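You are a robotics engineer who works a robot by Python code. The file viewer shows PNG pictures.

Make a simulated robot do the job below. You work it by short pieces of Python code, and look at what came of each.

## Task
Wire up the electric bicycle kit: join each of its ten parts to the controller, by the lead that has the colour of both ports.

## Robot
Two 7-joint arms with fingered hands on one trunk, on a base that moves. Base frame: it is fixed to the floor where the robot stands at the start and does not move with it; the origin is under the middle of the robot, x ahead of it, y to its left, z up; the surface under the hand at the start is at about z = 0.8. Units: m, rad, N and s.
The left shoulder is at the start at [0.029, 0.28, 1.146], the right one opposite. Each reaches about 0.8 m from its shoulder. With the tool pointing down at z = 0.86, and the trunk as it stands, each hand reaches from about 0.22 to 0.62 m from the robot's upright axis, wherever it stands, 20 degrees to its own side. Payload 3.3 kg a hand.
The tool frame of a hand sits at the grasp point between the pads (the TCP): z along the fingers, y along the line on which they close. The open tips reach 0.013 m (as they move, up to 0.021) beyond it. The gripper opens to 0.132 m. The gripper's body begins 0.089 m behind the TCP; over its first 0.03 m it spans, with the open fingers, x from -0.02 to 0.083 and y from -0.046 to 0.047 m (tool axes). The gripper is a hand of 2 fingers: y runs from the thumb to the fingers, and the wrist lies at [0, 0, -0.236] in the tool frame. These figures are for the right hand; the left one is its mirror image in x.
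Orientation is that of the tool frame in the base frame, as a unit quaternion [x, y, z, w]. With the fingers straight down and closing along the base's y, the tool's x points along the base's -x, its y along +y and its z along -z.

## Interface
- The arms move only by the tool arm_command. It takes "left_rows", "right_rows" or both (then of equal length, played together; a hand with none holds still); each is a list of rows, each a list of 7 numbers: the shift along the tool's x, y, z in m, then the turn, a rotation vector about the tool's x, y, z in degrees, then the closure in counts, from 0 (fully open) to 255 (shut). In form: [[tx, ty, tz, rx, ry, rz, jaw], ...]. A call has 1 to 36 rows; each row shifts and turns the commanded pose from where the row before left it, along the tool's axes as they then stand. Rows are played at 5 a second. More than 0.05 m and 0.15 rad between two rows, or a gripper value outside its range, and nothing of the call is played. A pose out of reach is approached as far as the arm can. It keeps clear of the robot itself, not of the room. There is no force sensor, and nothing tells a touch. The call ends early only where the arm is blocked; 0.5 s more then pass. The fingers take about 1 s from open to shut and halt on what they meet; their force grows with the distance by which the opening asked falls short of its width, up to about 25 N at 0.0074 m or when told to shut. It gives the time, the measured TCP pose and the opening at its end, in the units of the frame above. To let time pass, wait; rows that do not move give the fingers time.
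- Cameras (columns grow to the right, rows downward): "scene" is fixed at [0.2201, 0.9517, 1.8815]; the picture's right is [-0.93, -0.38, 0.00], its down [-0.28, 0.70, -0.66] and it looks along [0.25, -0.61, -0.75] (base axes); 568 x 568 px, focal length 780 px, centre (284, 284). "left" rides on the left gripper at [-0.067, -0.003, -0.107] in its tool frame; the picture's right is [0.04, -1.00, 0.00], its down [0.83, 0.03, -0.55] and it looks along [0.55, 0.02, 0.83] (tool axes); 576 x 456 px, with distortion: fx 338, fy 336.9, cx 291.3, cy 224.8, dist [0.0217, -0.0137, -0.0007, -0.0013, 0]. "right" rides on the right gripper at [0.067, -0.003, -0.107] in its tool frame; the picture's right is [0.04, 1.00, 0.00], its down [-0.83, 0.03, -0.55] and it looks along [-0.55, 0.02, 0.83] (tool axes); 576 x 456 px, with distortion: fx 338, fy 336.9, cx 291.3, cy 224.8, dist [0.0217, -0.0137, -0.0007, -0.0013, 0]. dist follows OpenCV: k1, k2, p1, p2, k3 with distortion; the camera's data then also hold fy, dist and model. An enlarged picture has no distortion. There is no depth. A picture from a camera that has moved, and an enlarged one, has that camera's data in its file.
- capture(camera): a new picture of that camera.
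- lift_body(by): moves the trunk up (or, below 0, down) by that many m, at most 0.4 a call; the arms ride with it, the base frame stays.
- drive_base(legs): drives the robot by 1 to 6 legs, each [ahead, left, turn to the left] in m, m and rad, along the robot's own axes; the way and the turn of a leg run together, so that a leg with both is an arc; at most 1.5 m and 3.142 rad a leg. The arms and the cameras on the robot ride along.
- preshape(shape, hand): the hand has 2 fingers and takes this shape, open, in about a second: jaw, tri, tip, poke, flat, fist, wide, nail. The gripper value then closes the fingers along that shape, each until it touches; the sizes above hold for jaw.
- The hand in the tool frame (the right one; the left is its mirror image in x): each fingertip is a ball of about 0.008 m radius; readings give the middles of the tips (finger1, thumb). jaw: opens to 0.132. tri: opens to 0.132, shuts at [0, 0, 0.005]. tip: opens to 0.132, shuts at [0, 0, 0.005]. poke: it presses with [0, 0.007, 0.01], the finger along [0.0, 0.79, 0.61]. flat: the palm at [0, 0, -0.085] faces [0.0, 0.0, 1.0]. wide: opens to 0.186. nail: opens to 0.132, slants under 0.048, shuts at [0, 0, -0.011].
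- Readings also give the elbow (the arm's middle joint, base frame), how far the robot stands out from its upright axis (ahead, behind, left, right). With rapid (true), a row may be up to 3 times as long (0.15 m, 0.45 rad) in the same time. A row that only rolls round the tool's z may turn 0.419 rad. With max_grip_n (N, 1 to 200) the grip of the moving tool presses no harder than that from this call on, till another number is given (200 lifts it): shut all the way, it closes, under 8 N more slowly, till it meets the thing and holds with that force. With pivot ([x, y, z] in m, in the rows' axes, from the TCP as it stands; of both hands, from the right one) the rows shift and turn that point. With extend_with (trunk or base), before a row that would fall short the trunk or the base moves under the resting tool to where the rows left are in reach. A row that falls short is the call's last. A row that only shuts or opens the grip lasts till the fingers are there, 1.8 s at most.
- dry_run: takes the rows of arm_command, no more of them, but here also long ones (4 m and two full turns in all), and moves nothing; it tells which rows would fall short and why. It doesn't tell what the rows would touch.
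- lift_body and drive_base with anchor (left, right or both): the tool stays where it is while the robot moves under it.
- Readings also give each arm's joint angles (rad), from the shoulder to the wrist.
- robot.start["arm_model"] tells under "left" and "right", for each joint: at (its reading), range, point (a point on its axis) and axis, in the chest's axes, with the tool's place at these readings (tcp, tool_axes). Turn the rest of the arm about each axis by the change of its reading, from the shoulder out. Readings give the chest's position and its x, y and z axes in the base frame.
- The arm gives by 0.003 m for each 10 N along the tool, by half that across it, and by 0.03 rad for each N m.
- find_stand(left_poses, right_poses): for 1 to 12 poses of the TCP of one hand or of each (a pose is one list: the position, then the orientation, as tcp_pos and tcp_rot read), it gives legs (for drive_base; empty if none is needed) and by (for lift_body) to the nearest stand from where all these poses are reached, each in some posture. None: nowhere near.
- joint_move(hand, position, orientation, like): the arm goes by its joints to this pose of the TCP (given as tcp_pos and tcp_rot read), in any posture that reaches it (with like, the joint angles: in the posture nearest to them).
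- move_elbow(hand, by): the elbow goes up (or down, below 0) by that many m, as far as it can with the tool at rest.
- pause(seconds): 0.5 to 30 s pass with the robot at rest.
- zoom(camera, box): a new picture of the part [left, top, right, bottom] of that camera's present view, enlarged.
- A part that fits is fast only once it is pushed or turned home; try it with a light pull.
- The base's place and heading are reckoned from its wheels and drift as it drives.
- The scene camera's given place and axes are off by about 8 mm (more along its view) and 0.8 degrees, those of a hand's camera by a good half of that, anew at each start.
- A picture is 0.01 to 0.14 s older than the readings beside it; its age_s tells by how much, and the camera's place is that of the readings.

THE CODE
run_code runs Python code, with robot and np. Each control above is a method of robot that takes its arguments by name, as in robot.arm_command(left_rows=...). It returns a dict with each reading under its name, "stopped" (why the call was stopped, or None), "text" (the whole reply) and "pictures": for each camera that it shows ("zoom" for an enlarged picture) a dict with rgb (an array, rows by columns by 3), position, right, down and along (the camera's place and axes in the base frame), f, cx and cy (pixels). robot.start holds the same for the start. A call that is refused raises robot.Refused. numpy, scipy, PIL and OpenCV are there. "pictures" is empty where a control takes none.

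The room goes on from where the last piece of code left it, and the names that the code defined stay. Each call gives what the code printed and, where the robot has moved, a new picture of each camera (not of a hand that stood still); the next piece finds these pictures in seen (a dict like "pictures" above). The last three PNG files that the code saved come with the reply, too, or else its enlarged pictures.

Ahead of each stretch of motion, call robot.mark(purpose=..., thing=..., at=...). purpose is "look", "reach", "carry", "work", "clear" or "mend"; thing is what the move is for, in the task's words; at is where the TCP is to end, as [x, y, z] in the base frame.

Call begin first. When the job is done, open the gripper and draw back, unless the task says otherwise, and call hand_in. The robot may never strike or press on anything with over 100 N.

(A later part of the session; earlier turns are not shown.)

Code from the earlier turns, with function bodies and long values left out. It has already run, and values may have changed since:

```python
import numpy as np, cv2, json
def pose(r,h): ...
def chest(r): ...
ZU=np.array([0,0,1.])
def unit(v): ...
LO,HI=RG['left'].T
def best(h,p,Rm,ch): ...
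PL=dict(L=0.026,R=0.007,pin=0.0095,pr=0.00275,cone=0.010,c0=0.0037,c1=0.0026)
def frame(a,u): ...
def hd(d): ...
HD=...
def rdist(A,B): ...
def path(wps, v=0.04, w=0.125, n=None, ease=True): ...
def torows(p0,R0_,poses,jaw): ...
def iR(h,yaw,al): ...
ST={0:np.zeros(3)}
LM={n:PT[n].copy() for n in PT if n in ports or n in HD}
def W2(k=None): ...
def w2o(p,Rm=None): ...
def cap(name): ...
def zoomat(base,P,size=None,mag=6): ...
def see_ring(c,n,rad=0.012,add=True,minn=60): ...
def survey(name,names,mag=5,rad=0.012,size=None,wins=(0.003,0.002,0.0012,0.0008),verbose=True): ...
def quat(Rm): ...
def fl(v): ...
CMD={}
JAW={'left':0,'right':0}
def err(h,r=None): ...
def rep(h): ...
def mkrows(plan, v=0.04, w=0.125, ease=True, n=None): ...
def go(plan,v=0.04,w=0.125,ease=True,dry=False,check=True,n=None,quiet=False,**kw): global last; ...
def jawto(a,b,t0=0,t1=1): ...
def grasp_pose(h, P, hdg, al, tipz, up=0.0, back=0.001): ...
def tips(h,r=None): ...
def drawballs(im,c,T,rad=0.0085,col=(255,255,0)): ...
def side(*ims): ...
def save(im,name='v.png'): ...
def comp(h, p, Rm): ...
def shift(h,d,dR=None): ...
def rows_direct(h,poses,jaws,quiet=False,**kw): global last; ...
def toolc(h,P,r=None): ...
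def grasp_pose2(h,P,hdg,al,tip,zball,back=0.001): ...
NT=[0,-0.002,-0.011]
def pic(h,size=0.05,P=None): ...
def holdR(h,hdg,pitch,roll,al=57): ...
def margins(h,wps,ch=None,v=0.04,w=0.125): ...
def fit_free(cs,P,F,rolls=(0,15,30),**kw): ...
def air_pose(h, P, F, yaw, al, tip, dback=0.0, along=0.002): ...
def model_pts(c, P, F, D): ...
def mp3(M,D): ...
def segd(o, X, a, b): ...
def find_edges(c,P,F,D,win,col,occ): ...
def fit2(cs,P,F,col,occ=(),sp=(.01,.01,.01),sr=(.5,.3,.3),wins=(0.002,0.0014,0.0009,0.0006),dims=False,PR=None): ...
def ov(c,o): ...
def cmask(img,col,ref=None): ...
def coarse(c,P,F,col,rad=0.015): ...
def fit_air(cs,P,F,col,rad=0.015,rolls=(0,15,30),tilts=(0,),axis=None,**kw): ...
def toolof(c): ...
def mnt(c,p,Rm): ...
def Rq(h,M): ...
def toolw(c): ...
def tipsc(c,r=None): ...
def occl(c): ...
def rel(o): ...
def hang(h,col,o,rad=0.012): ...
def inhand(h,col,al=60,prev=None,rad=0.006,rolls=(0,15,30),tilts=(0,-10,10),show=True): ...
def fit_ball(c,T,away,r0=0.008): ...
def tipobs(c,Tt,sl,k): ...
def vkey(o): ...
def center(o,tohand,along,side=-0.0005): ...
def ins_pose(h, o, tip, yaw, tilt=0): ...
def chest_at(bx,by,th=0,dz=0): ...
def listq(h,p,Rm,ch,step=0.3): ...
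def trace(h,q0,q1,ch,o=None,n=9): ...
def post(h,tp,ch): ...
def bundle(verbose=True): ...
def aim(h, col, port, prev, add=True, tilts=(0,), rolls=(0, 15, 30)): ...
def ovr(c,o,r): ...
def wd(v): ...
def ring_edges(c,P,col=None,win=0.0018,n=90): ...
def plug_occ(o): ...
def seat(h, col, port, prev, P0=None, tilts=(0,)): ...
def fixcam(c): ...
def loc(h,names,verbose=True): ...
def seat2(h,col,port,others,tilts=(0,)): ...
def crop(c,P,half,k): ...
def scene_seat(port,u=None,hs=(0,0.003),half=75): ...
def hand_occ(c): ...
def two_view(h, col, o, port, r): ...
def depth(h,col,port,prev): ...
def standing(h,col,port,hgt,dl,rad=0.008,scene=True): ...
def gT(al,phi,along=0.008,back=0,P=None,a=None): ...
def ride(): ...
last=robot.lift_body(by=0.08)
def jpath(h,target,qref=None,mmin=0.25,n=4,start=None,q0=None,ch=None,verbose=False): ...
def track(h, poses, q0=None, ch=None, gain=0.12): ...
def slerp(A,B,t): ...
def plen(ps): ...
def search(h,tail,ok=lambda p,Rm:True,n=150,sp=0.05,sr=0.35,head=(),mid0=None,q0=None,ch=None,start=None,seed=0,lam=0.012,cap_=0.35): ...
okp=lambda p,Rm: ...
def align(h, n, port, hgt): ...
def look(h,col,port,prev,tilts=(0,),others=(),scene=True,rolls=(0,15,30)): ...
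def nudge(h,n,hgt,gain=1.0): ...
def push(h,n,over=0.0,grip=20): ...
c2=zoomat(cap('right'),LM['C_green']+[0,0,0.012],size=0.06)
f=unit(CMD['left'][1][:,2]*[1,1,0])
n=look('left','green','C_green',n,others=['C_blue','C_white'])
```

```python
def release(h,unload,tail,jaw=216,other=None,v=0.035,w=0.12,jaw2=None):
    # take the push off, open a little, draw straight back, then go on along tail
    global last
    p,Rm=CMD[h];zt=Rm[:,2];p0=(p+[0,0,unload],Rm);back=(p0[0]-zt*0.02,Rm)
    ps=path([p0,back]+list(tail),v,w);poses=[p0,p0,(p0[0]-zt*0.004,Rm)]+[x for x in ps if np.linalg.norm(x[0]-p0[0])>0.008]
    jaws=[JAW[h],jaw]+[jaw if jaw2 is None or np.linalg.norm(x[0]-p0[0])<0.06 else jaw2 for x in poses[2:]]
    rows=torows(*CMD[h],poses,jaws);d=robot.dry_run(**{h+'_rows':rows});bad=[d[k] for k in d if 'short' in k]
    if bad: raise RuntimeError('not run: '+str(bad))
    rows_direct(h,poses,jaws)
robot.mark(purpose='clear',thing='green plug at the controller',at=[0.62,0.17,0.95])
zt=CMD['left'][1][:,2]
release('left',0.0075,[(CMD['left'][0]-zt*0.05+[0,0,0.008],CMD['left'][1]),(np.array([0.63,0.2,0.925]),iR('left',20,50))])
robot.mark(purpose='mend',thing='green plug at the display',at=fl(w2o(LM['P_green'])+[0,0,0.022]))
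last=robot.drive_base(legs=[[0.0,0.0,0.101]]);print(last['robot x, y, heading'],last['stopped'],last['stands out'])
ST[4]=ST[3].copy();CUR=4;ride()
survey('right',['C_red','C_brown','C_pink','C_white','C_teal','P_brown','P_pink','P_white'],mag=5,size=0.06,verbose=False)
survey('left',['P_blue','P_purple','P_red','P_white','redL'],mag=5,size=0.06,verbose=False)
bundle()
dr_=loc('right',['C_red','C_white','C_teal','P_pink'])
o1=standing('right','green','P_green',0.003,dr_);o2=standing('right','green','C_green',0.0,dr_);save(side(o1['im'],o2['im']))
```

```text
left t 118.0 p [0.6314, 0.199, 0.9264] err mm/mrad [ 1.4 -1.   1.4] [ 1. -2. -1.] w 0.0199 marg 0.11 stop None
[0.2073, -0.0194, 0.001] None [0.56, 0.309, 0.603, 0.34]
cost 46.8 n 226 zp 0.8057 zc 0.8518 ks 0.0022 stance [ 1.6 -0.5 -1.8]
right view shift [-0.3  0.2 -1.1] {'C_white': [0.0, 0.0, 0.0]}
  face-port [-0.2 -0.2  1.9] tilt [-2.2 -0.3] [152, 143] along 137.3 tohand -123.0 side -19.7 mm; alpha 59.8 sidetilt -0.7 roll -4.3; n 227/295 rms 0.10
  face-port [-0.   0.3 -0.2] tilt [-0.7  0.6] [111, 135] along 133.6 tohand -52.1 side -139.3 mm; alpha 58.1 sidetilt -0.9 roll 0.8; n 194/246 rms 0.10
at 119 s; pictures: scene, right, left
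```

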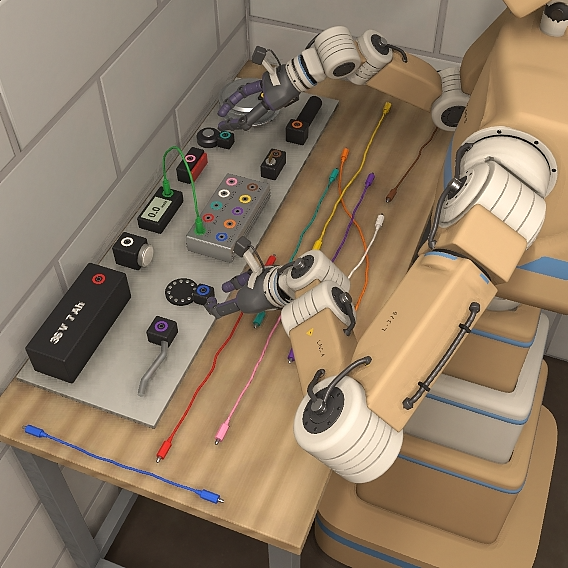

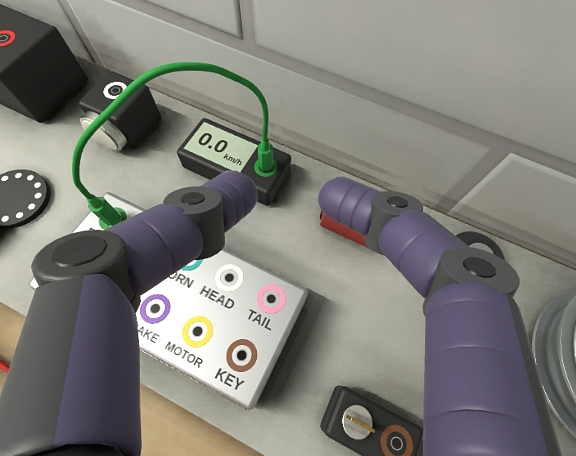

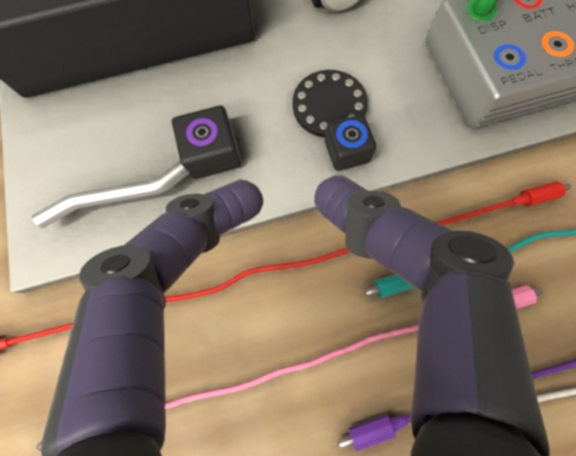

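```python
JT=[0,-0.0003,0.005]
o1['P']=o1['Pw'];F1=frame(-ZU,o1['F'][:,1])
g=air_pose('right',o1['P'],F1,26,60,JT,dback=0.0,along=0.005);pre=air_pose('right',o1['P'],F1,26,60,JT,dback=0.018,along=0.012)
print(np.degrees(np.arctan2(g[1][1,2],g[1][0,2])),post('right',g,chest(last)))
mid=(pre[0]+[-0.04,-0.02,0.04],pre[1])
go({'right':([mid,pre],jawto(212,206))},v=0.03)
oP=hang('right','green',o1,rad=0.0)
d=center(oP,0.0005,0.005,side=-0.0003);go({'right':([shift('right',d)],None)},v=0.008)
oP=hang('right','green',dict(P=oP['P'],F=oP['F']),rad=0.0);im=ov(oP['c'],oP);drawballs(im,oP['c'],tipsc(oP['c']),0.008);save(im)
```

```text
20.131107904360043 0.32 [ 0.85 -0.08 -1.15  0.71  0.08 -0.42  2.46] elbow [ 0.45 -0.25  1.07]
right t 121.5 p [0.8255, -0.0288, 0.8688] err mm/mrad [-0.8 -0.2 -0.4] [-1.  1.  3.] w 0.0243 marg 0.32 stop None
[ 0.8466 -0.025   0.8586] along 8.8 tohand -17.5 side 0.7 mm; alpha 61.0 sidetilt -0.5 roll 3.2; n 114/144 rms 0.09
right t 122.7 p [0.843, -0.0237, 0.8655] err mm/mrad [-0.5 -0.3  0.4] [-1.  1.  3.] w 0.0243 marg 0.26 stop None
[ 0.8477 -0.0239  0.8581] along 5.3 tohand 1.1 side -0.6 mm; alpha 61.0 sidetilt -0.6 roll 3.7; n 119/145 rms 0.08
at 123 s; pictures: scene, right, v.png
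```

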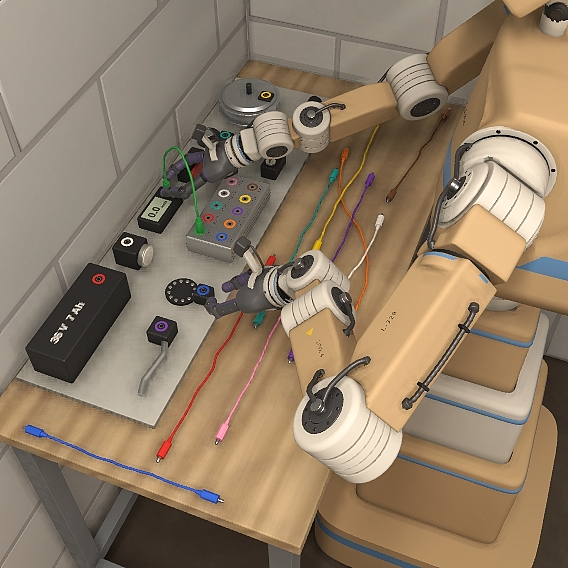

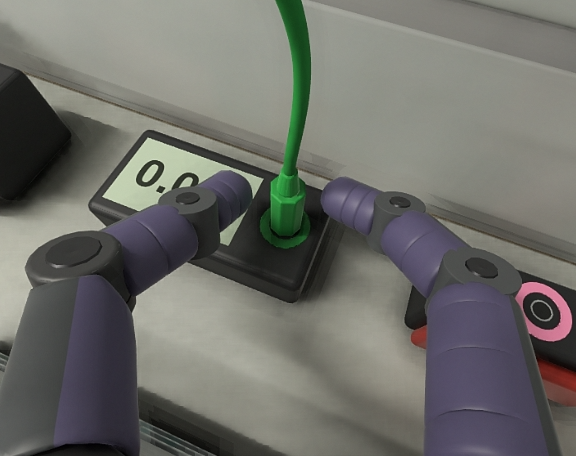

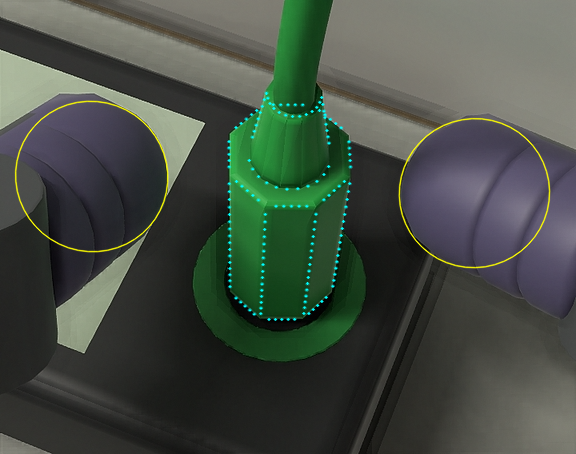

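```python
n=look('right','green','P_green',oP,others=['P_pink'])
c1=dict(n['c0']);c1['p']=c1['p']+n['shift'];cs=zoomat(cap('scene'),n['P']);oc=[(a+n['shift'],b+n['shift'],rr) for a,b,rr in hand_occ(n['c0'])]
m=fit2([c1,cs],n['P'],n['F'],'green',occ=oc,dims=True,wins=(0.001,0.0007,0.0005));print(m['D']*1e3,m['n'],m['N'],m['rms'],((m['P']+m['F'][:,0]*m['D'][0]/2-LM['P_green'])*1e3).round(1))
save(side(ov(c1,m),ov(crop(cs,m['P'],75,3),m)))
```

```text
right along 5.2 tohand 1.1 side -0.6 mm; alpha 61.0 sidetilt -0.6 roll 3.7; n 117/145 rms 0.08
  P_green ring n 86, view shift [-0.   0.7 -1.2] (2 rings); tip xy [-0.4 -0.3], face height 2.3, tilt [-2.1 -0.1], scene edges 84, depth fix 2.1
[25.70694166  6.74782219  4.106489    2.61421954 10.68360479] 206 230 0.06747818621502376 [ 0.2 -0.2  1.8]
at 123 s; pictures: v.png
```

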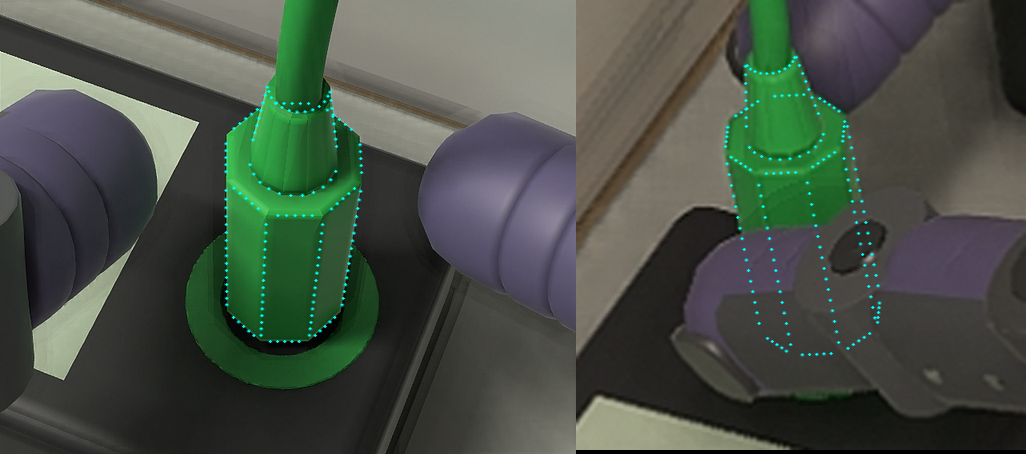

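```python
import inspect
PL.update(L=0.0257,R=0.00675,c0=0.0041,c1=0.0026,cone=0.0106)
print(PL)
names=['go','rows_direct','shift','release','push','nudge','align','look','inhand','hang','center','ins_pose','air_pose','grasp_pose2','pickR','iR','holdR','toolR']
```

```text
{'L': 0.0257, 'R': 0.00675, 'pin': 0.0095, 'pr': 0.00275, 'cone': 0.0106, 'c0': 0.0041, 'c1': 0.0026}
at 123 s; pictures: none, as the robot has not moved
```

```python
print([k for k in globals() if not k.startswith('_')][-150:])
print(type(n), n.keys() if isinstance(n,dict) else None)
from PIL import Image
sc_=robot.capture(camera='scene')['pictures']['scene']['rgb']
Image.fromarray(sc_).resize((1136,1136)).save('sc.png')
Image.fromarray(robot.capture(camera='right')['pictures']['right']['rgb']).save('r.png')
```

```text
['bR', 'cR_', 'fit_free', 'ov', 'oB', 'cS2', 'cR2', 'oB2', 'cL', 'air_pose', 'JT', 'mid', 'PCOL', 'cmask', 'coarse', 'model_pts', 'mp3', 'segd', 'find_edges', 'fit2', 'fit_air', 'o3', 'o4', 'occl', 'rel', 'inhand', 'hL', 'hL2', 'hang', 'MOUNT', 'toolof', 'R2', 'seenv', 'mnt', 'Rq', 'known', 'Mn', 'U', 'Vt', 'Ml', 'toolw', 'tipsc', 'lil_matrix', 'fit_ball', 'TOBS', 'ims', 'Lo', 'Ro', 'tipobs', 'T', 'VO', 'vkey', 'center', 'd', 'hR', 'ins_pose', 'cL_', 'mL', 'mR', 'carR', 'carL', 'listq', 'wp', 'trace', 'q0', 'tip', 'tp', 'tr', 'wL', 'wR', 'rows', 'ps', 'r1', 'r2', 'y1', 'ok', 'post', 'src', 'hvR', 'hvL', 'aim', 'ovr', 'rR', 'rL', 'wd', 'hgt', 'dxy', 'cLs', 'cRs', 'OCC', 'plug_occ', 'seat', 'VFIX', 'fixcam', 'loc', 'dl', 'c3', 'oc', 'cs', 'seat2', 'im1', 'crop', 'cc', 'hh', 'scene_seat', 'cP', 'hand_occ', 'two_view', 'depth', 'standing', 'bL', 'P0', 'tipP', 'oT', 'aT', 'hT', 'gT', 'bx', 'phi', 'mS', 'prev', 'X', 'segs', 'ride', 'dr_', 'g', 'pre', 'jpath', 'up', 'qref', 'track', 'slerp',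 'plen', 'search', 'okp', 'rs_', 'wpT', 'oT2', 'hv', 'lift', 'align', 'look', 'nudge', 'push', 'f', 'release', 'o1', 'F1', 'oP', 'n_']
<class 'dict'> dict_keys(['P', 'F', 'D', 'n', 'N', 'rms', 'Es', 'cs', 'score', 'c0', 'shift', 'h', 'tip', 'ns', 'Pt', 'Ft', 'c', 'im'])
at 123 s; pictures: sc.png, r.png
```

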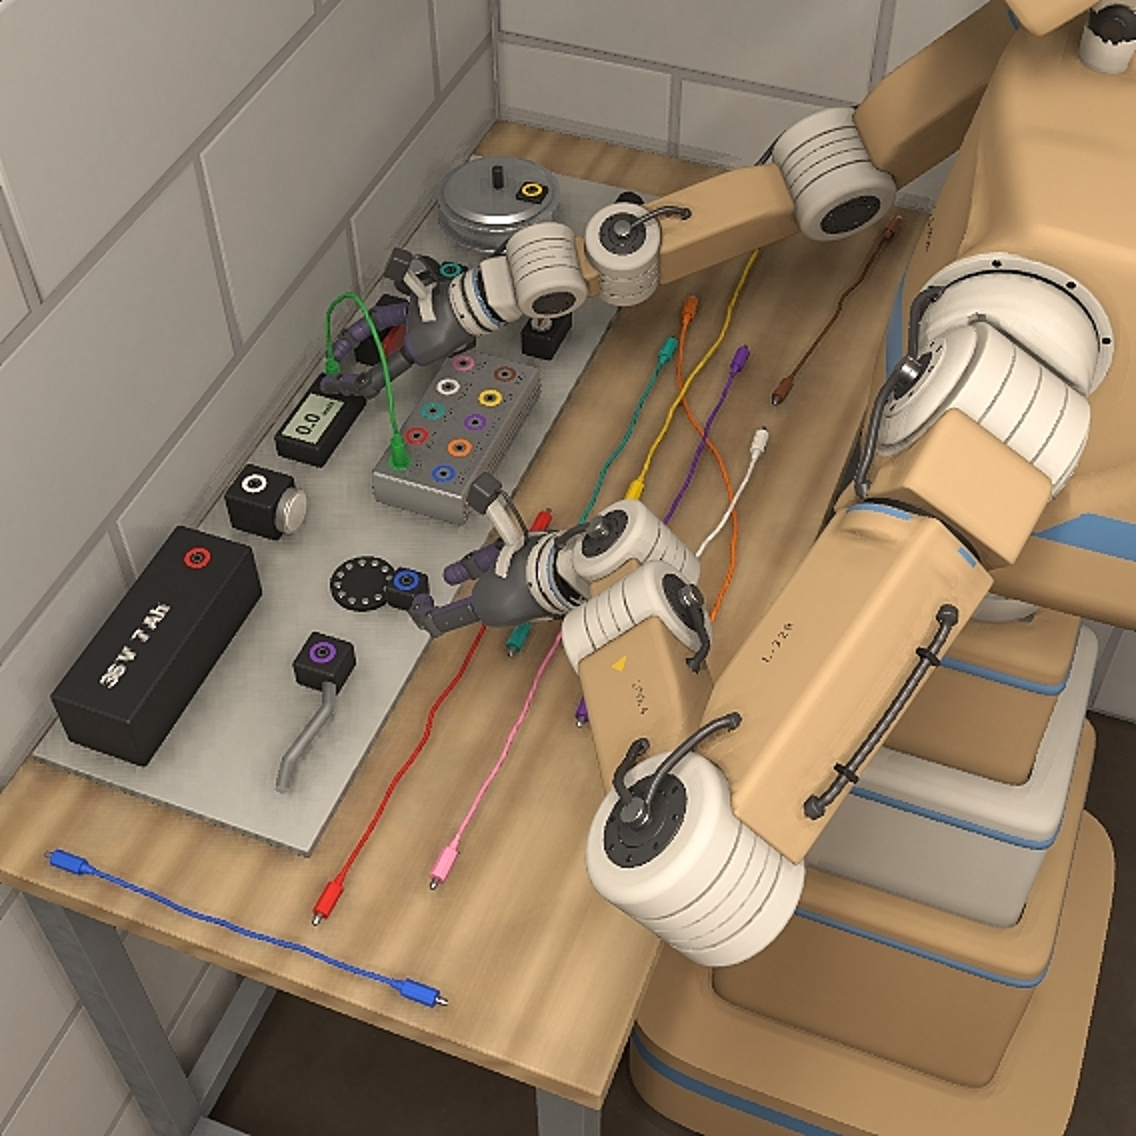

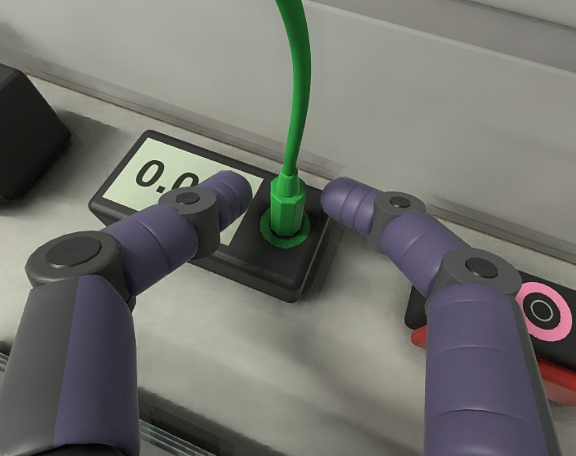

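```python
n=look('right','green','P_green',n,others=['P_pink']);save(n['im'])
print(CMD['right'][0],JAW)
```

```text
right along 7.5 tohand -0.3 side -0.6 mm; alpha 61.7 sidetilt -0.6 roll 3.5; n 122/144 rms 0.08
  P_green ring n 90, view shift [ 0.   0.7 -1.2] (2 rings); tip xy [-0.  -0.2], face height 1.8, tilt [-1.8  0. ], scene edges 85, depth fix 0.0
[ 0.84349558 -0.02339882  0.86508279] {'left': 216, 'right': 206}
at 123 s; pictures: v.png
```

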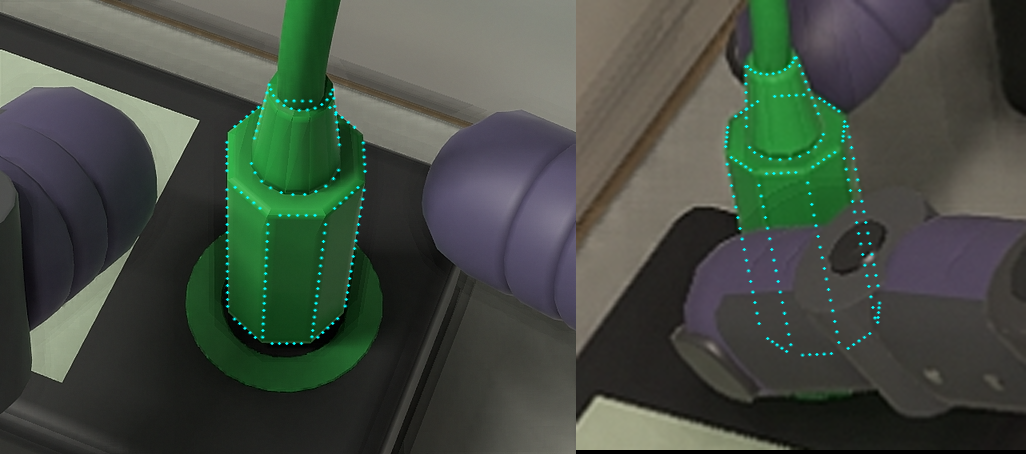

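```python
robot.mark(purpose='work',thing='green lead',at=[float(x) for x in CMD['right'][0]+[0,0,-0.009]])
p0=CMD['right'];f_=unit(p0[1][:,2]*[1,1,0])
poses=[p0]+[(p0[0]+np.array([0,0,-d_])+f_*0.3*max(0,d_-0.001),p0[1]) for d_ in (0.003,0.006,0.0085,0.0098)]
rows_direct('right',poses,255,max_grip_n=25)
n=look('right','green','P_green',n,others=['P_pink']);save(n['im'])
```

```text
right t 124.9 p [0.8457, -0.0217, 0.8617] err mm/mrad [-0.3  0.8  6.4] [  3. -10.  -0.] w 0.0074 marg 0.23 stop None
right along 6.0 tohand 1.1 side 0.7 mm; alpha 65.8 sidetilt -1.5 roll 4.1; n 96/115 rms 0.09
  P_green ring n 64, view shift [ 0.7 -0.2 -2.4] (1 rings); tip xy [-0.  -0.3], face height 0.1, tilt [-5.3 -0.4], scene edges 74, depth fix 0.2
at 125 s; pictures: scene, right, v.png
```

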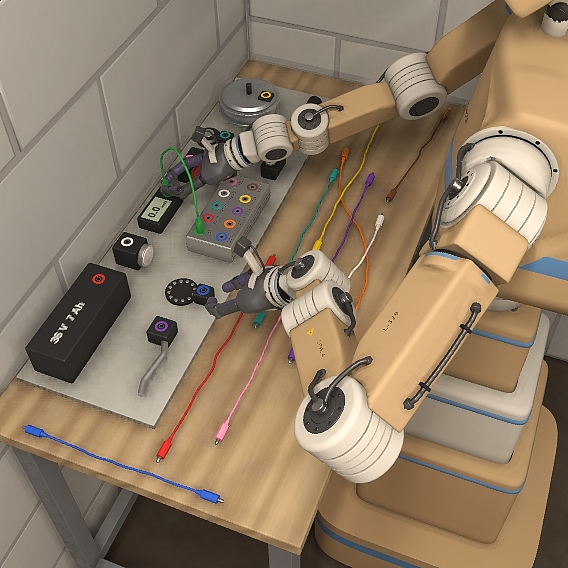

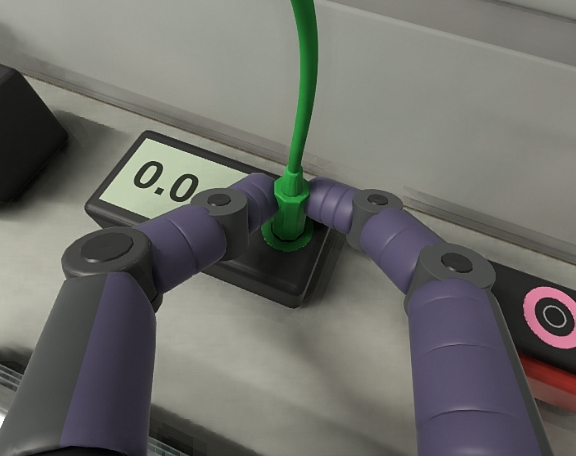

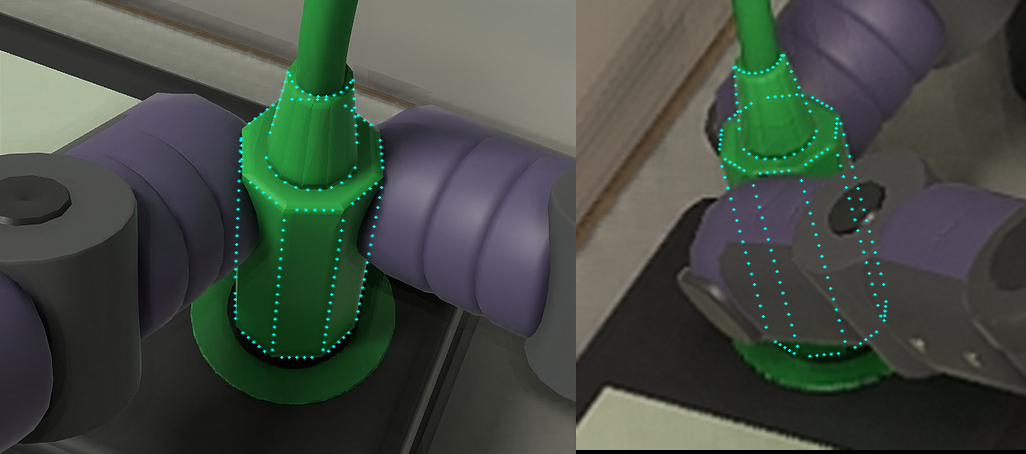

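```python
print(LO,HI)
print({k:v for k,v in last.items() if k not in('pictures','text')})
print(W2())
```

```text
[-1.15192 -0.40143 -2.56563  0.03491 -1.46608 -2.00713 -3.00197] [2.96706 2.56563 2.56563 2.51327 1.46608 2.00713 3.00197]
{'stopped': None, 't': 124.9, 'left_tcp_pos': [0.6056, 0.2411, 0.9267], 'left_tcp_rot': [0.112, 0.899, -0.052, 0.42], 'left_width': 0.0199, 'left_shape': 'jaw', 'left_fingertips': [[-0.0001, 0.018, 0.0051], [-0.0003, -0.0191, 0.0042]], 'left_joint angles': [0.545, 1.162, -1.204, 2.361, -0.066, -0.99, 2.896], 'left_elbow': [0.3124, 0.5188, 1.1425], 'right_tcp_pos': [0.8457, -0.0217, 0.8617], 'right_tcp_rot': [0.85, 0.151, 0.497, -0.088], 'right_width': 0.0074, 'right_shape': 'jaw', 'right_fingertips': [[-0.0002, 0.0118, 0.0047], [-0.0004, -0.01, 0.0039]], 'right_joint angles': [0.719, -0.168, -0.759, 0.719, 0.11, -0.387, 2.016], 'right_elbow': [0.4302, -0.2313, 1.0511], "right joints allow a turn about the tool's z of": [0.175, -6.283], 'trunk travel left (down, up)': [-0.538, 0.223], 'robot x, y, heading': [0.2072, -0.0194, 0.001], 'stands out': [0.658, 0.309, 0.603, 0.338], 'chest position': [0.2134, -0.017, 1.2561], 'chest axes': [[0.9999, -0.0005, -0.0136], [0.0005, 1.0, -0.0015], [0.0136, 0.0015, 0.9999]]}
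(array([ 0.00156476, -0.00051194,  0.        ]), array([[ 0.99999829,  0.00184781,  0.        ],
       [-0.00184781,  0.99999829,  0.        ],
       [ 0.        ,  0.        ,  1.        ]]))
at 125 s; pictures: none, as the robot has not moved
```

```python
BOX={'table':(0.36,0.905,-0.56,0.56,0.80),'board':(0.643,0.90,-0.48,0.45,0.808),'ctl':(0.667,0.759,-0.106,0.081,0.852),'disp':(0.822,0.874,-0.045,0.06,0.841),
 'rear':(0.822,0.87,-0.165,-0.085,0.849),'lamp':(0.80,0.872,0.112,0.16,0.859),'bat':(0.80,0.878,0.222,0.425,0.878),'thr':(0.79,0.85,-0.30,-0.205,0.845),
 'motor':(0.745,0.885,-0.465,-0.325,0.864),'axle':(0.805,0.825,-0.405,-0.385,0.895),'or':(0.655,0.712,-0.33,-0.27,0.854),'br':(0.67,0.716,-0.225,-0.155,0.845),'key':(0.68,0.706,-0.187,-0.16,0.872),
 'bl':(0.66,0.76,0.145,0.208,0.839),'pu':(0.688,0.73,0.255,0.41,0.843)}
BX=np.array(list(BOX.values()));BN=list(BOX)
PLUGGED=['C_green','P_green'];CABLES={}
def hand_pts(h,p,Rm,nail=False,w=0.012):
    m=1 if h=='right' else -1;pts=[]
    for sg in(1,-1):
        t=np.array([0,sg*(w/2+0.008),-0.011 if nail else 0.005]);sl=np.radians(70 if nail else 40);k1=t+0.024*np.array([0,sg*np.sin(sl),-np.cos(sl)])
        k2=np.array([0,sg*((0.05 if nail else 0.043)+0.3*(w/2+0.008)-0.004),-0.045 if nail else -0.038]);k3=np.array([0,sg*0.035,-0.088])
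        pts+=[(*t,0.008),(*(t+k1)/2,0.0085),(*k1,0.0105),(*(k1+k2)/2,0.0115),(*k2,0.0125),(*(2*k2+k3)/3,0.013),(*(k2+2*k3)/3,0.015),(*k3,0.018)]
        pts+=[(0,sg*0.025,-0.11,0.023),(0,sg*0.02,-0.135,0.028)]
    pts+=[(m*0.067,0,-0.113,0.02),(m*0.055,0,-0.14,0.02),(0,0,-0.165,0.042),(0,0,-0.2,0.045),(0,0,-0.236,0.052)]
    A=np.array(pts);return p+A[:,:3]@Rm.T,A[:,3]
def clr(h,p,Rm,nail=False,w=0.012,skip=(),E=None,why=False,tipfree=False):
    X,r=hand_pts(h,p,Rm,nail,w)
    if tipfree: k=np.ones(len(r),bool);k[[0,1,10,11]]=False;X,r=X[k],r[k]
    if E is not None:
        W=p-0.2365*Rm[:,2];X=np.r_[X,W+np.outer([0.25,0.5,0.75,1],E-W)];r=np.r_[r,[0.065,0.06,0.06,0.075]]
    dx=np.maximum(0,np.maximum(BX[:,0]-X[:,:1],X[:,:1]-BX[:,1]));dy=np.maximum(0,np.maximum(BX[:,2]-X[:,1:2],X[:,1:2]-BX[:,3]));dz=X[:,2:3]-BX[:,4]
    d=np.where(dz>0,np.sqrt(dx**2+dy**2+dz**2),np.hypot(dx,dy)+np.where(np.hypot(dx,dy)==0,dz,0))-r[:,None];o=dict(zip(BN,d.min(0)))
    o['back']=(0.905-X[:,0]-r).min();o['rwall']=(X[:,1]+0.56-r).min()
    for n_ in PLUGGED:
        if n_ in skip: continue
        q=LM[n_];zz=np.clip(X[:,2],q[2],q[2]+0.03);o[n_]=(np.sqrt(((X[:,:2]-q[:2])**2).sum(1)+(X[:,2]-zz)**2)-r-0.0067).min()
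    for k,C in CABLES.items():
        if k in skip: continue
        o['cab_'+k]=(np.linalg.norm(X[:,None]-C[None],axis=2)-r[:,None]).min()-0.0023
    k=min(o,key=o.get)
    return (round(float(o[k])*1e3,1),k) if why else o[k]
def handgap(a,b):
    X,r=hand_pts('left',*a);Y,q=hand_pts('right',*b);return (np.linalg.norm(X[:,None]-Y[None],axis=2)-r[:,None]-q[None]).min()
def arch(a,b,L,n=40):
    # rough standing arch between two upright plugs
    A=LM[a]+[0,0,0.036];B=LM[b]+[0,0,0.036];t=np.linspace(0,1,n)[:,None]
    for k in np.arange(0.01,0.4,0.003):
        C=(1-t)**3*A+3*t*(1-t)**2*(A+[0,0,k])+3*t*t*(1-t)*(B+[0,0,k])+t**3*B
        if np.linalg.norm(np.diff(C,axis=0),axis=1).sum()>L-0.046: return C
CABLES['green']=arch('C_green','P_green',0.305);print(CABLES['green'][:,2].max())
ch=chest(last)
for al in(60,65,70):
    pk=grasp_pose2('left',LM['pinkR'],HD['pinkR'],al,NT,0.8057);print(al,'pick',post('left',pk,ch))
    for yaw in(20,35,50):
        Rm=iR('left',yaw,al);tp=w2o(LM['C_pink']+[0,0,0.016]-Rm@NT,Rm);print('   ins',yaw,post('left',tp,ch),clr('left',*tp,nail=True,why=True))
for yaw in(20,35,50):
    Rm=iR('right',yaw,60);tp=w2o(LM['P_pink']+[0,0,0.018]-Rm@JT,Rm);print('   insR',yaw,post('right',tp,ch),clr('right',*tp,why=True))
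    for P in([0.62,-0.02,0.87],[0.62,0.05,0.87],[0.68,-0.02,0.91]):
        print('      hang',P,post('right',w2o(np.array(P),Rm),ch),clr('right',np.array(P),Rm,why=True))
```

```text
0.9772557403812577
60 pick 0.42 [ 1.37  0.58 -2.14  1.74 -0.44 -0.04 -0.52] elbow [0.48 0.4  1.19]
   ins 20 0.21 [ 0.88 -0.06 -1.63  1.06  0.24 -0.82  2.79] elbow [0.45 0.21 1.07] (7.9, 'ctl')
   ins 35 0.43 [ 0.71  0.03 -1.22  1.13  0.04 -0.53  2.35] elbow [0.42 0.24 1.04] (7.9, 'ctl')
   ins 50 0.44 [ 0.9   0.11 -1.4   1.05 -0.16 -0.22  2.56] elbow [0.46 0.27 1.08] (7.9, 'ctl')
65 pick 0.41 [ 1.41  0.51 -2.16  1.75 -0.52 -0.09 -0.44] elbow [0.49 0.38 1.19]
   ins 20 0.23 [ 0.86 -0.08 -1.73  1.02  0.4  -0.77  2.78] elbow [0.44 0.21 1.06] (7.9, 'ctl')
   ins 35 0.46 [ 0.79  0.06 -1.48  1.1   0.2  -0.46  2.54] elbow [0.44 0.25 1.05] (7.9, 'ctl')
   ins 50 0.48 [ 0.86  0.12 -1.43  1.03 -0.04 -0.14  2.52] elbow [0.45 0.27 1.07] (7.9, 'ctl')
70 pick 0.39 [ 1.45  0.44 -2.17  1.75 -0.6  -0.12 -0.35] elbow [0.5  0.36 1.2 ]
   ins 20 0.29 [ 0.8  -0.11 -1.74  0.93  0.56 -0.68  2.68] elbow [0.43 0.2  1.05] (7.9, 'ctl')
   ins 35 0.45 [ 0.74  0.04 -1.48  1.05  0.32 -0.36  2.48] elbow [0.43 0.25 1.04] (7.9, 'ctl')
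   ins 50 0.50 [ 0.82  0.11 -1.46  0.98  0.08 -0.05  2.51] elbow [0.44 0.27 1.06] (7.9, 'ctl')
   insR 20 0.56 [ 0.65  0.15 -0.75  1.06 -0.08 -0.46  2.17] elbow [ 0.42 -0.32  1.04] (9.0, 'rear')
      hang [0.62, -0.02, 0.87] 0.45 [ 0.09  0.05 -1.07  1.75  0.76 -0.71  1.51] elbow [ 0.26 -0.29  0.97] (33.2, 'ctl')
      hang [0.62, 0.05, 0.87] 0.23 [ 0.14 -0.17 -1.14  1.5   0.84 -0.65  1.49] elbow [ 0.28 -0.22  0.98] (33.2, 'ctl')
      hang [0.68, -0.02, 0.91] 0.47 [ 0.32  0.07 -1.06  1.72  0.64 -0.9   1.69] elbow [ 0.33 -0.29  0.98] (47.5, 'ctl')
   insR 35 0.62 [ 0.76  0.22 -0.73  0.89 -0.4  -0.19  2.15] elbow [ 0.44 -0.34  1.06] (9.0, 'rear')
      hang [0.62, -0.02, 0.87] 0.67 [ 0.16  0.26 -0.96  1.84  0.2  -0.73  1.85] elbow [ 0.29 -0.35  0.98] (30.7, 'ctl')
      hang [0.62, 0.05, 0.87] 0.45 [ 0.21  0.05 -1.06  1.66  0.36 -0.73  1.72] elbow [ 0.3  -0.29  0.97] (30.7, 'ctl')
      hang [0.68, -0.02, 0.91] 0.59 [ 0.29  0.19 -0.78  1.78 -0.08 -0.81  1.98] elbow [ 0.33 -0.33  0.99] (47.5, 'ctl')
   insR 50 0.31 [ 1.08  0.15 -1.27  0.35 -0.44  0.44  2.35] elbow [ 0.49 -0.31  1.12] (9.0, 'rear')
      hang [0.62, -0.02, 0.87] 0.72 [ 0.31  0.4  -0.9   1.8  -0.28 -0.55  2.14] elbow [ 0.33 -0.39  1.  ] (28.9, 'ctl')
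      hang [0.62, 0.05, 0.87] 0.60 [ 0.35  0.2  -0.99  1.66 -0.16 -0.62  2.04] elbow [ 0.34 -0.33  0.99] (28.9, 'ctl')
      hang [0.68, -0.02, 0.91] 0.73 [ 0.46  0.32 -0.76  1.69 -0.52 -0.56  2.26] elbow [ 0.37 -0.37  1.01] (47.5, 'ctl')
at 125 s; pictures: none, as the robot has not moved
```

```python
import time
def holder_pose(h,hangP,L,hdg,pitch,roll,al):
    Rm=holdR(h,hdg,pitch,roll,al);pr=np.radians(pitch)
    P=np.array(hangP)+hd(hdg)*(0.055*np.cos(pr)+0.03*max(0,np.sin(pr)))+ZU*(L-0.03-0.055*np.sin(pr)*(1 if pitch>0 else 0.5))
    return w2o(P-Rm@NT,Rm)
def plan_holder(h,pk,q0,hangP,L,al,hv,ch,n=250,seed=0,hdg0=None,pr=(-20,45)):
    rg=np.random.default_rng(seed);up=(pk[0]+[0,0,0.035],pk[1]);res=[];bx=None
    for i in range(n):
        if i<n*0.6 or not res: x=np.array([rg.uniform(-180,180) if hdg0 is None else hdg0+rg.uniform(-90,90),rg.uniform(*pr),rg.uniform(-100,100)])
        else: x=max(res,key=lambda r:r[0])[1]+rg.normal(0,8,3);x[1]=np.clip(x[1],*pr);x[2]=np.clip(x[2],-100,100)
        H=holder_pose(h,hangP,L,*x,al)
        if best(h,*H,ch)[0]<0.25: continue
        p1=path([pk,up,H],0.05,0.15,ease=False);p2=path([H,hv],0.05,0.15,ease=False);ms,qs,E=track(h,p1+p2,q0,ch)
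        res.append((min(ms.min(),0.4)-0.01*plen([pk]+p1+p2),x,ms[:len(p1)].min(),ms[len(p1):].min(),len(p1),len(p2),H,qs[len(p1)-1],qs[-1]))
    return sorted(res,key=lambda r:-r[0])
t0=time.time();al=65
pk=grasp_pose2('left',LM['pinkR'],HD['pinkR'],al,NT,0.8057);qpk=best('left',*pk,ch)[1]
Rm=iR('left',40,al);hvL=w2o(LM['C_pink']+[0,0,0.05]-Rm@NT,Rm)
rs_=plan_holder('left',pk,qpk,[0.62,0.04,0.87],0.305,al,hvL,ch,n=300)
for r in rs_[:6]: print(round(r[0],2),r[1].round(),np.round(r[2:6],2),r[6][0].round(3),r[6][1][:,2].round(2),r[7].round(2),r[8].round(2))
print(time.time()-t0)
```

```text
0.07 [  3.  45. -95.] [ 0.5   0.47 21.    8.  ] [0.684 0.036 1.105] [ 0.4  -0.88 -0.25] [ 1.1   0.82 -1.18  1.89 -0.4   0.03  2.01] [ 0.65  0.07 -1.06  1.24 -0.04 -0.47  2.21]
0.07 [  6.  45. -93.] [ 0.5   0.47 21.    8.  ] [0.684 0.038 1.105] [ 0.42 -0.87 -0.27] [ 1.13  0.83 -1.21  1.91 -0.4  -0.    2.03] [ 0.65  0.07 -1.06  1.24 -0.04 -0.47  2.21]
0.07 [  8.  45. -91.] [ 0.5   0.47 21.    8.  ] [0.684 0.041 1.104] [ 0.43 -0.85 -0.29] [ 1.17  0.84 -1.24  1.93 -0.4  -0.03  2.06] [ 0.65  0.07 -1.06  1.24 -0.04 -0.47  2.21]
0.07 [  5.  45. -95.] [ 0.5   0.47 21.    7.  ] [0.684 0.037 1.105] [ 0.43 -0.87 -0.24] [ 1.07  0.82 -1.15  1.92 -0.4  -0.01  2.01] [ 0.65  0.07 -1.06  1.24 -0.04 -0.47  2.21]
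0.07 [  8.  45. -92.] [ 0.5   0.51 21.    7.  ] [0.684 0.041 1.104] [ 0.44 -0.85 -0.28] [ 1.14  0.84 -1.22  1.94 -0.4  -0.04  2.05] [ 0.73  0.11 -1.21  1.24  0.   -0.46  2.36]
0.07 [  1.  45. -90.] [ 0.46  0.51 20.    8.  ] [0.683 0.033 1.104] [ 0.32 -0.9  -0.3 ] [ 1.23  0.8  -1.28  1.81 -0.44  0.16  2.01] [ 0.73  0.11 -1.21  1.24  0.   -0.46  2.36]
12.428134202957153
at 125 s; pictures: none, as the robot has not moved
```

```python
def play(plan,dry=False,check=True,quiet=False,**kw):
    # plan {hand:(poses,jaws)}; the shorter one waits at its end
    global last
    n=max(len(p) for p,j in plan.values());args={};fin={}
    for h,(ps,j) in plan.items():
        j=JAW[h] if j is None else j
        j=[j((i+1)/len(ps)) for i in range(len(ps))] if callable(j) else list(np.broadcast_to(j,(len(ps),)))
        ps=list(ps)+[ps[-1]]*(n-len(ps));j=j+[j[-1]]*(n-len(j));args[h+'_rows']=torows(*CMD[h],ps,j);fin[h]=(ps[-1],int(round(j[-1])))
    if check or dry:
        d=robot.dry_run(**args);bad=[k+': '+str(d[k]) for k in d if 'short' in k and d[k] and not str(d[k]).lower().startswith('no')]
        if dry: print(n,'rows;',bad or 'ok');return not bad
        if bad: raise RuntimeError('not run: '+str(bad))
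    last=robot.arm_command(**args,**kw)
    for h in fin: CMD[h],JAW[h]=fin[h]
    if last['stopped']:
        print(last['text'])
        for h in CMD: CMD[h]=pose(last,h)
    if not quiet:
        for h in plan: rep(h)
def rel_rows(h,unload,tail,jaw=216,v=0.035,w=0.12,jaw2=None,back=0.02):
    p,Rm=CMD[h];zt=Rm[:,2];p0=(p+[0,0,unload],Rm);bk=(p0[0]-zt*back,Rm)
    ps=path([p0,bk]+list(tail),v,w);poses=[p0,p0,(p0[0]-zt*0.004,Rm)]+[x for x in ps if np.linalg.norm(x[0]-p0[0])>0.008]
    jaws=[JAW[h],jaw]+[jaw if jaw2 is None or np.linalg.norm(x[0]-p0[0])<0.06 else jaw2 for x in poses[2:]]
    return poses,jaws
def pth(h,wps,v=0.045,w=0.135,n=None,ease=True): return path([CMD[h]]+list(wps),v,w,n=n,ease=ease)
hov=(pk[0]+[0,0,0.03],pk[1])
rs_=search('left',[hov],ok=lambda p,Rm:clr('left',p,Rm,nail=True,w=0.06)>0.015,n=120,sp=0.05,sr=0.4,mid0=jpath('left',hov,n=3)[:-1])
for r in rs_[:3]: print(np.round(r[:3],2),[w[0].round(3).tolist() for w in r[3]],r[4].round(2))
wpL=rs_[0][3];psL=pth('left',wpL);print(track('left',psL)[0].round(2))
Rw=iR('right',35,60);waitR=(np.array([0.74,-0.085,0.925]),Rw)
pr_,jr_=rel_rows('right',0.0075,[waitR],jaw2=207);print([clr('right',*x,skip=('P_green',),w=0.02,why=True) for x in pr_])
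play({'left':(psL,208),'right':(pr_,jr_)},dry=True)
```

```text
[-0.14  0.26 28.  ] [[0.648, 0.137, 0.859], [0.57, -0.001, 0.943], [0.537, 0.102, 0.826]] [ 1.43  0.57 -2.05  1.83 -0.64 -0.1  -0.41]
[-0.16  0.25 29.  ] [[0.66, 0.131, 0.864], [0.53, 0.01, 0.925], [0.537, 0.102, 0.826]] [ 1.4   0.58 -2.    1.83 -0.68 -0.11 -0.43]
[-0.16  0.24 29.  ] [[0.644, 0.117, 0.888], [0.544, -0.002, 0.941], [0.537, 0.102, 0.826]] [ 1.43  0.57 -2.05  1.83 -0.64 -0.1  -0.41]
[0.2  0.29 0.37 0.45 0.53 0.61 0.67 0.73 0.78 0.83 0.83 0.8  0.75 0.7
 0.65 0.62 0.61 0.64 0.68 0.71 0.74 0.76 0.78 0.79 0.78 0.74 0.69 0.65
 0.61 0.58 0.57 0.56 0.57]
[(11.3, 'disp'), (11.3, 'disp'), (11.6, 'cab_green'), (10.7, 'cab_green'), (27.7, 'cab_green'), (41.0, 'ctl'), (46.8, 'ctl'), (58.4, 'ctl'), (62.5, 'ctl')]
33 rows; ok
at 125 s; pictures: scene
```

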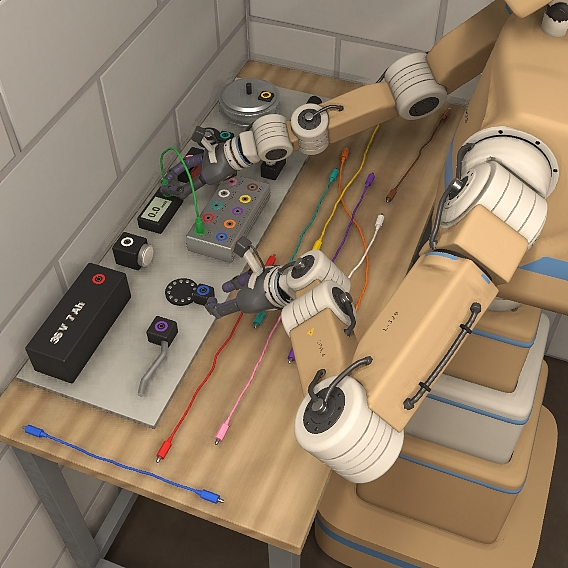

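```python
def smooth(h,start,end,mids=None,bulge=(0,0,0),via=None,up=0.0):
    # near-straight way; the orientation goes by slerp (or through via), the position by a mild arc that comes in from above
    Rv=slerp(start[1],end[1],0.5) if via is None else via
    return [((start[0]+end[0])/2+np.array(bulge)+[0,0,up],Rv),end]
jp=jpath('left',hov,n=2);print(jp[0][0],rdist(CMD['left'][1],hov[1]),rdist(CMD['left'][1],jp[0][1])+rdist(jp[0][1],hov[1]))
for via in(None,jp[0][1]):
  for b in([0,0,0.02],[0.02,-0.04,0.025],[0.03,-0.07,0.03]):
    wp=smooth('left',CMD['left'],hov,bulge=b,via=via);ps=pth('left',wp);ms,qs,E=track('left',ps)
    print(via is None,b,len(ps),ms.round(2)[::2],min(clr('left',*x,nail=True,w=0.05,why=True) for x in ps[:-3]),qs[-1].round(2));play({'left':(ps,208)},dry=True)
```

```text
[0.57662306 0.09530629 0.87339287] 2.1298628137575566 4.2183399099526735
True [0, 0, 0.02] 17 [-2.   -2.    0.18  0.23  0.11  0.04  0.01  0.01  0.02] (47.4, 'table') [ 0.16 -0.12 -0.32  1.8   0.96 -1.99  2.58]
17 rows; ['left hand would fall short: row 2, 3, 4, 5, 6, 7, 8, 9, 10, 11, 13, 14, 16, 17 (row 2: joint 7 at its end (1 is at the shoulder); short by 0.009 m and 0.122 rad; another posture of the arm reaches the last pose; with extend_with the robot looks for a place from which the rows are in reach)']
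True [0.02, -0.04, 0.025] 17 [-2.   -2.    0.24  0.22  0.11  0.05  0.02  0.01  0.02] (50.0, 'table') [ 0.16 -0.12 -0.32  1.8   0.96 -1.99  2.58]
17 rows; ['left hand would fall short: row 2, 3, 4, 5, 6, 7, 8, 9, 10, 11, 14 (row 2: joint 7 at its end (1 is at the shoulder); short by 0.017 m and 0.122 rad; another posture of the arm reaches the last pose; with extend_with the robot looks for a place from which the rows are in reach)']
True [0.03, -0.07, 0.03] 17 [-2.   -2.    0.28  0.22  0.12  0.07  0.04  0.02  0.02] (51.7, 'ctl') [ 0.16 -0.12 -0.32  1.8   0.96 -1.99  2.58]
17 rows; ['left hand would fall short: row 2, 3, 4, 5, 6, 7, 8, 9, 10, 11, 12, 13, 14, 15, 16, 17 (row 2: joint 5, 7 at its end (1 is at the shoulder); short by 0.016 m and 0.087 rad; another posture of the arm reaches the last pose; with extend_with the robot looks for a place from which the rows are in reach)']
False [0, 0, 0.02] 33 [0.15 0.18 0.2  0.22 0.24 0.27 0.29 0.32 0.36 0.42 0.47 0.52 0.57 0.58
 0.54 0.54 0.54] (34.5, 'table') [ 1.18  0.63 -1.65  1.8  -0.92 -0.19 -0.54]
33 rows; ok
False [0.02, -0.04, 0.025] 33 [0.14 0.19 0.21 0.23 0.26 0.29 0.32 0.36 0.41 0.47 0.52 0.57 0.62 0.62
 0.58 0.58 0.58] (35.8, 'table') [ 1.22  0.62 -1.71  1.81 -0.88 -0.17 -0.52]
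33 rows; ok
False [0.03, -0.07, 0.03] 33 [0.14 0.18 0.2  0.23 0.26 0.3  0.34 0.39 0.44 0.5  0.55 0.6  0.64 0.67
 0.68 0.69 0.68] (37.0, 'table') [ 1.33  0.6  -1.89  1.82 -0.76 -0.13 -0.47]
33 rows; ok
at 125 s; pictures: scene
```

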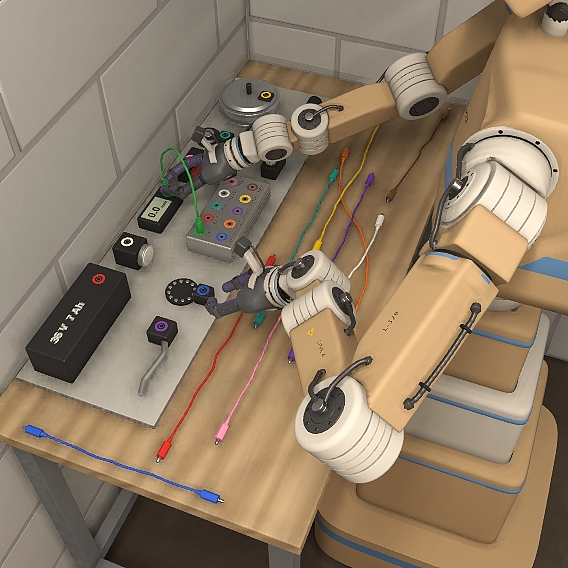

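```python
robot.mark(purpose='reach',thing='pink lead',at=[float(x) for x in hov[0]])
last=robot.preshape(shape='nail',hand='left');JAW['left']=0;print(last['left_width'],last['t'])
wp=smooth('left',CMD['left'],hov,bulge=[0.02,-0.04,0.035],via=jp[0][1]);ps=pth('left',wp,w=0.145)
play({'left':(ps,jawto(0,208,0,0.4)),'right':(pr_,jr_)})
o_=survey('left',['pinkR'],size=0.06)
dl=loc('right',['P_pink']);s_=standing('right','green','P_green',0.0,dl);save(s_['im'])
```

```text
0.1251 125.8
left t 133.3 p [0.5371, 0.1017, 0.8268] err mm/mrad [0.2 0.1 1.1] [-0. -4.  2.] w 0.022 marg 0.54 stop None
right t 133.3 p [0.7381, -0.085, 0.9268] err mm/mrad [-1.9 -0.   1.8] [-1. -1.  1.] w 0.024 marg 0.68 stop None
left pinkR [-0.3  1.4 -0. ] 98 0.02 -90.0
right view shift [ 1.   1.3 -1.2] {'P_pink': [0.0, 0.0, 0.0]}
  face-port [ 0.5 -0.2  0.1] tilt [-3.8  0.7] [146, 149] along 64.4 tohand -125.8 side 10.9 mm; alpha 62.7 sidetilt -2.8 roll -10.0; n 249/295 rms 0.09
at 133 s; pictures: scene, right, left, v.png
```

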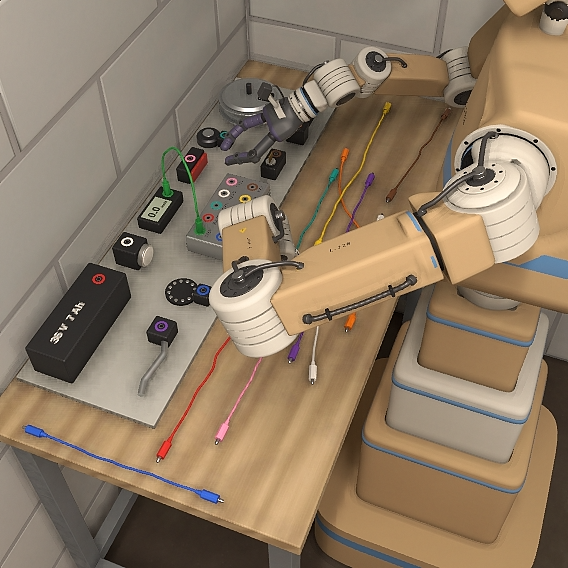

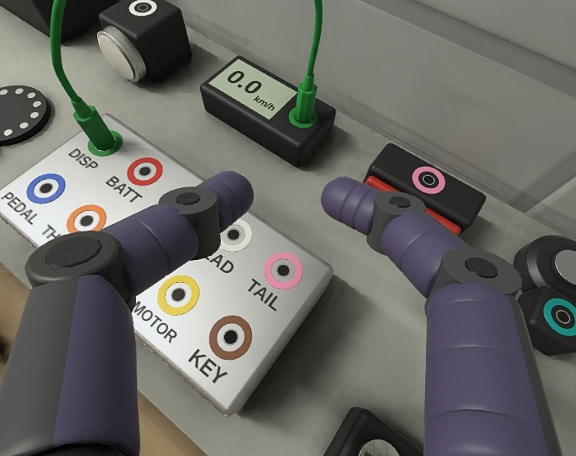

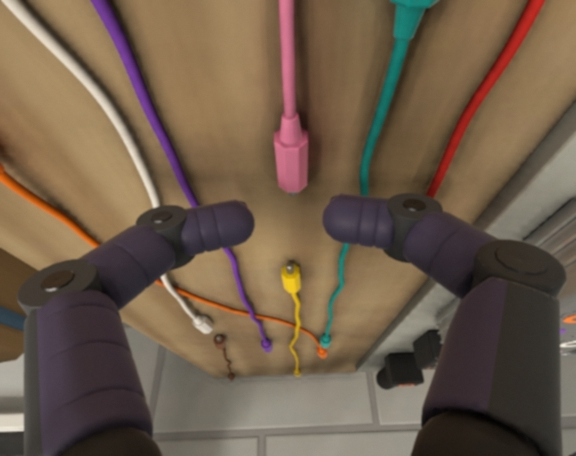

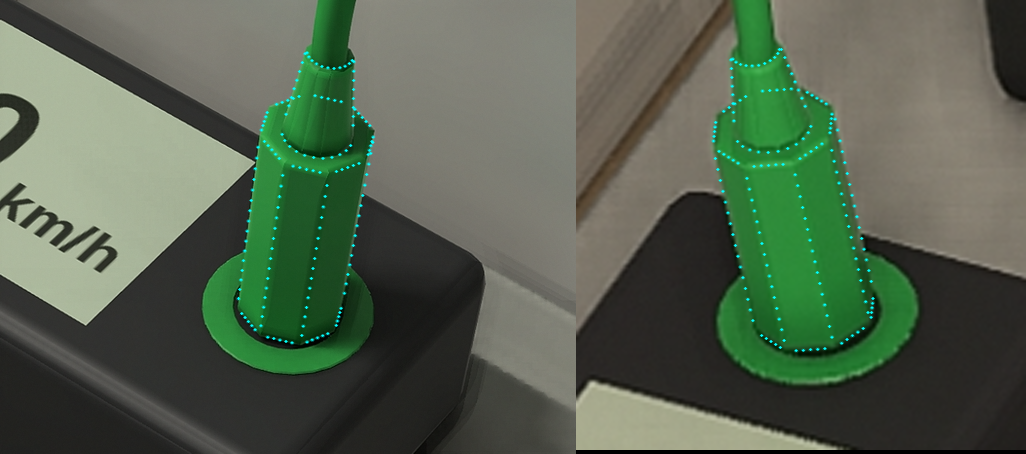

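```python
Pp=(LM['pinkR']+o_['pinkR']['P'])/2
pk=grasp_pose2('left',Pp,-90,al,NT,0.8050,back=0.003)
rows_direct('left',[(pk[0]+[0,0,d_],pk[1]) for d_ in(0.02,0.009,0.003,0.0)],208)
def lying(h,col,P,hdg):
    c=zoomat(cap(h),P,size=0.045);o=fit_air([c],P,frame(hd(hdg),ZU),col,rad=0.004,rolls=(0,),occ=occl(c));o['c']=c;print(h,o['P'].round(4),rel(o),'balls z',tipsc(c)[:,2].round(4));return o
o=lying('left','pink',Pp,-90);save(side(ov(o['c'],o)))
print(last['left_fingertips'])
```

```text
left t 134.4 p [0.5379, 0.1034, 0.7991] err mm/mrad [ 1.2 -0.9  4.1] [-3. -3. -4.] w 0.0233 marg 0.60 stop None
left [0.5408 0.1048 0.8049] along 2.9 tohand -2.0 side -2.0 mm; alpha 65.1 sidetilt -0.2 roll 0.3; n 134/146 rms 0.07 balls z [0.8068 0.807 ]
[[-0.0002, 0.0202, -0.0104], [0.0012, -0.0197, -0.0124]]
at 134 s; pictures: scene, left, v.png
```

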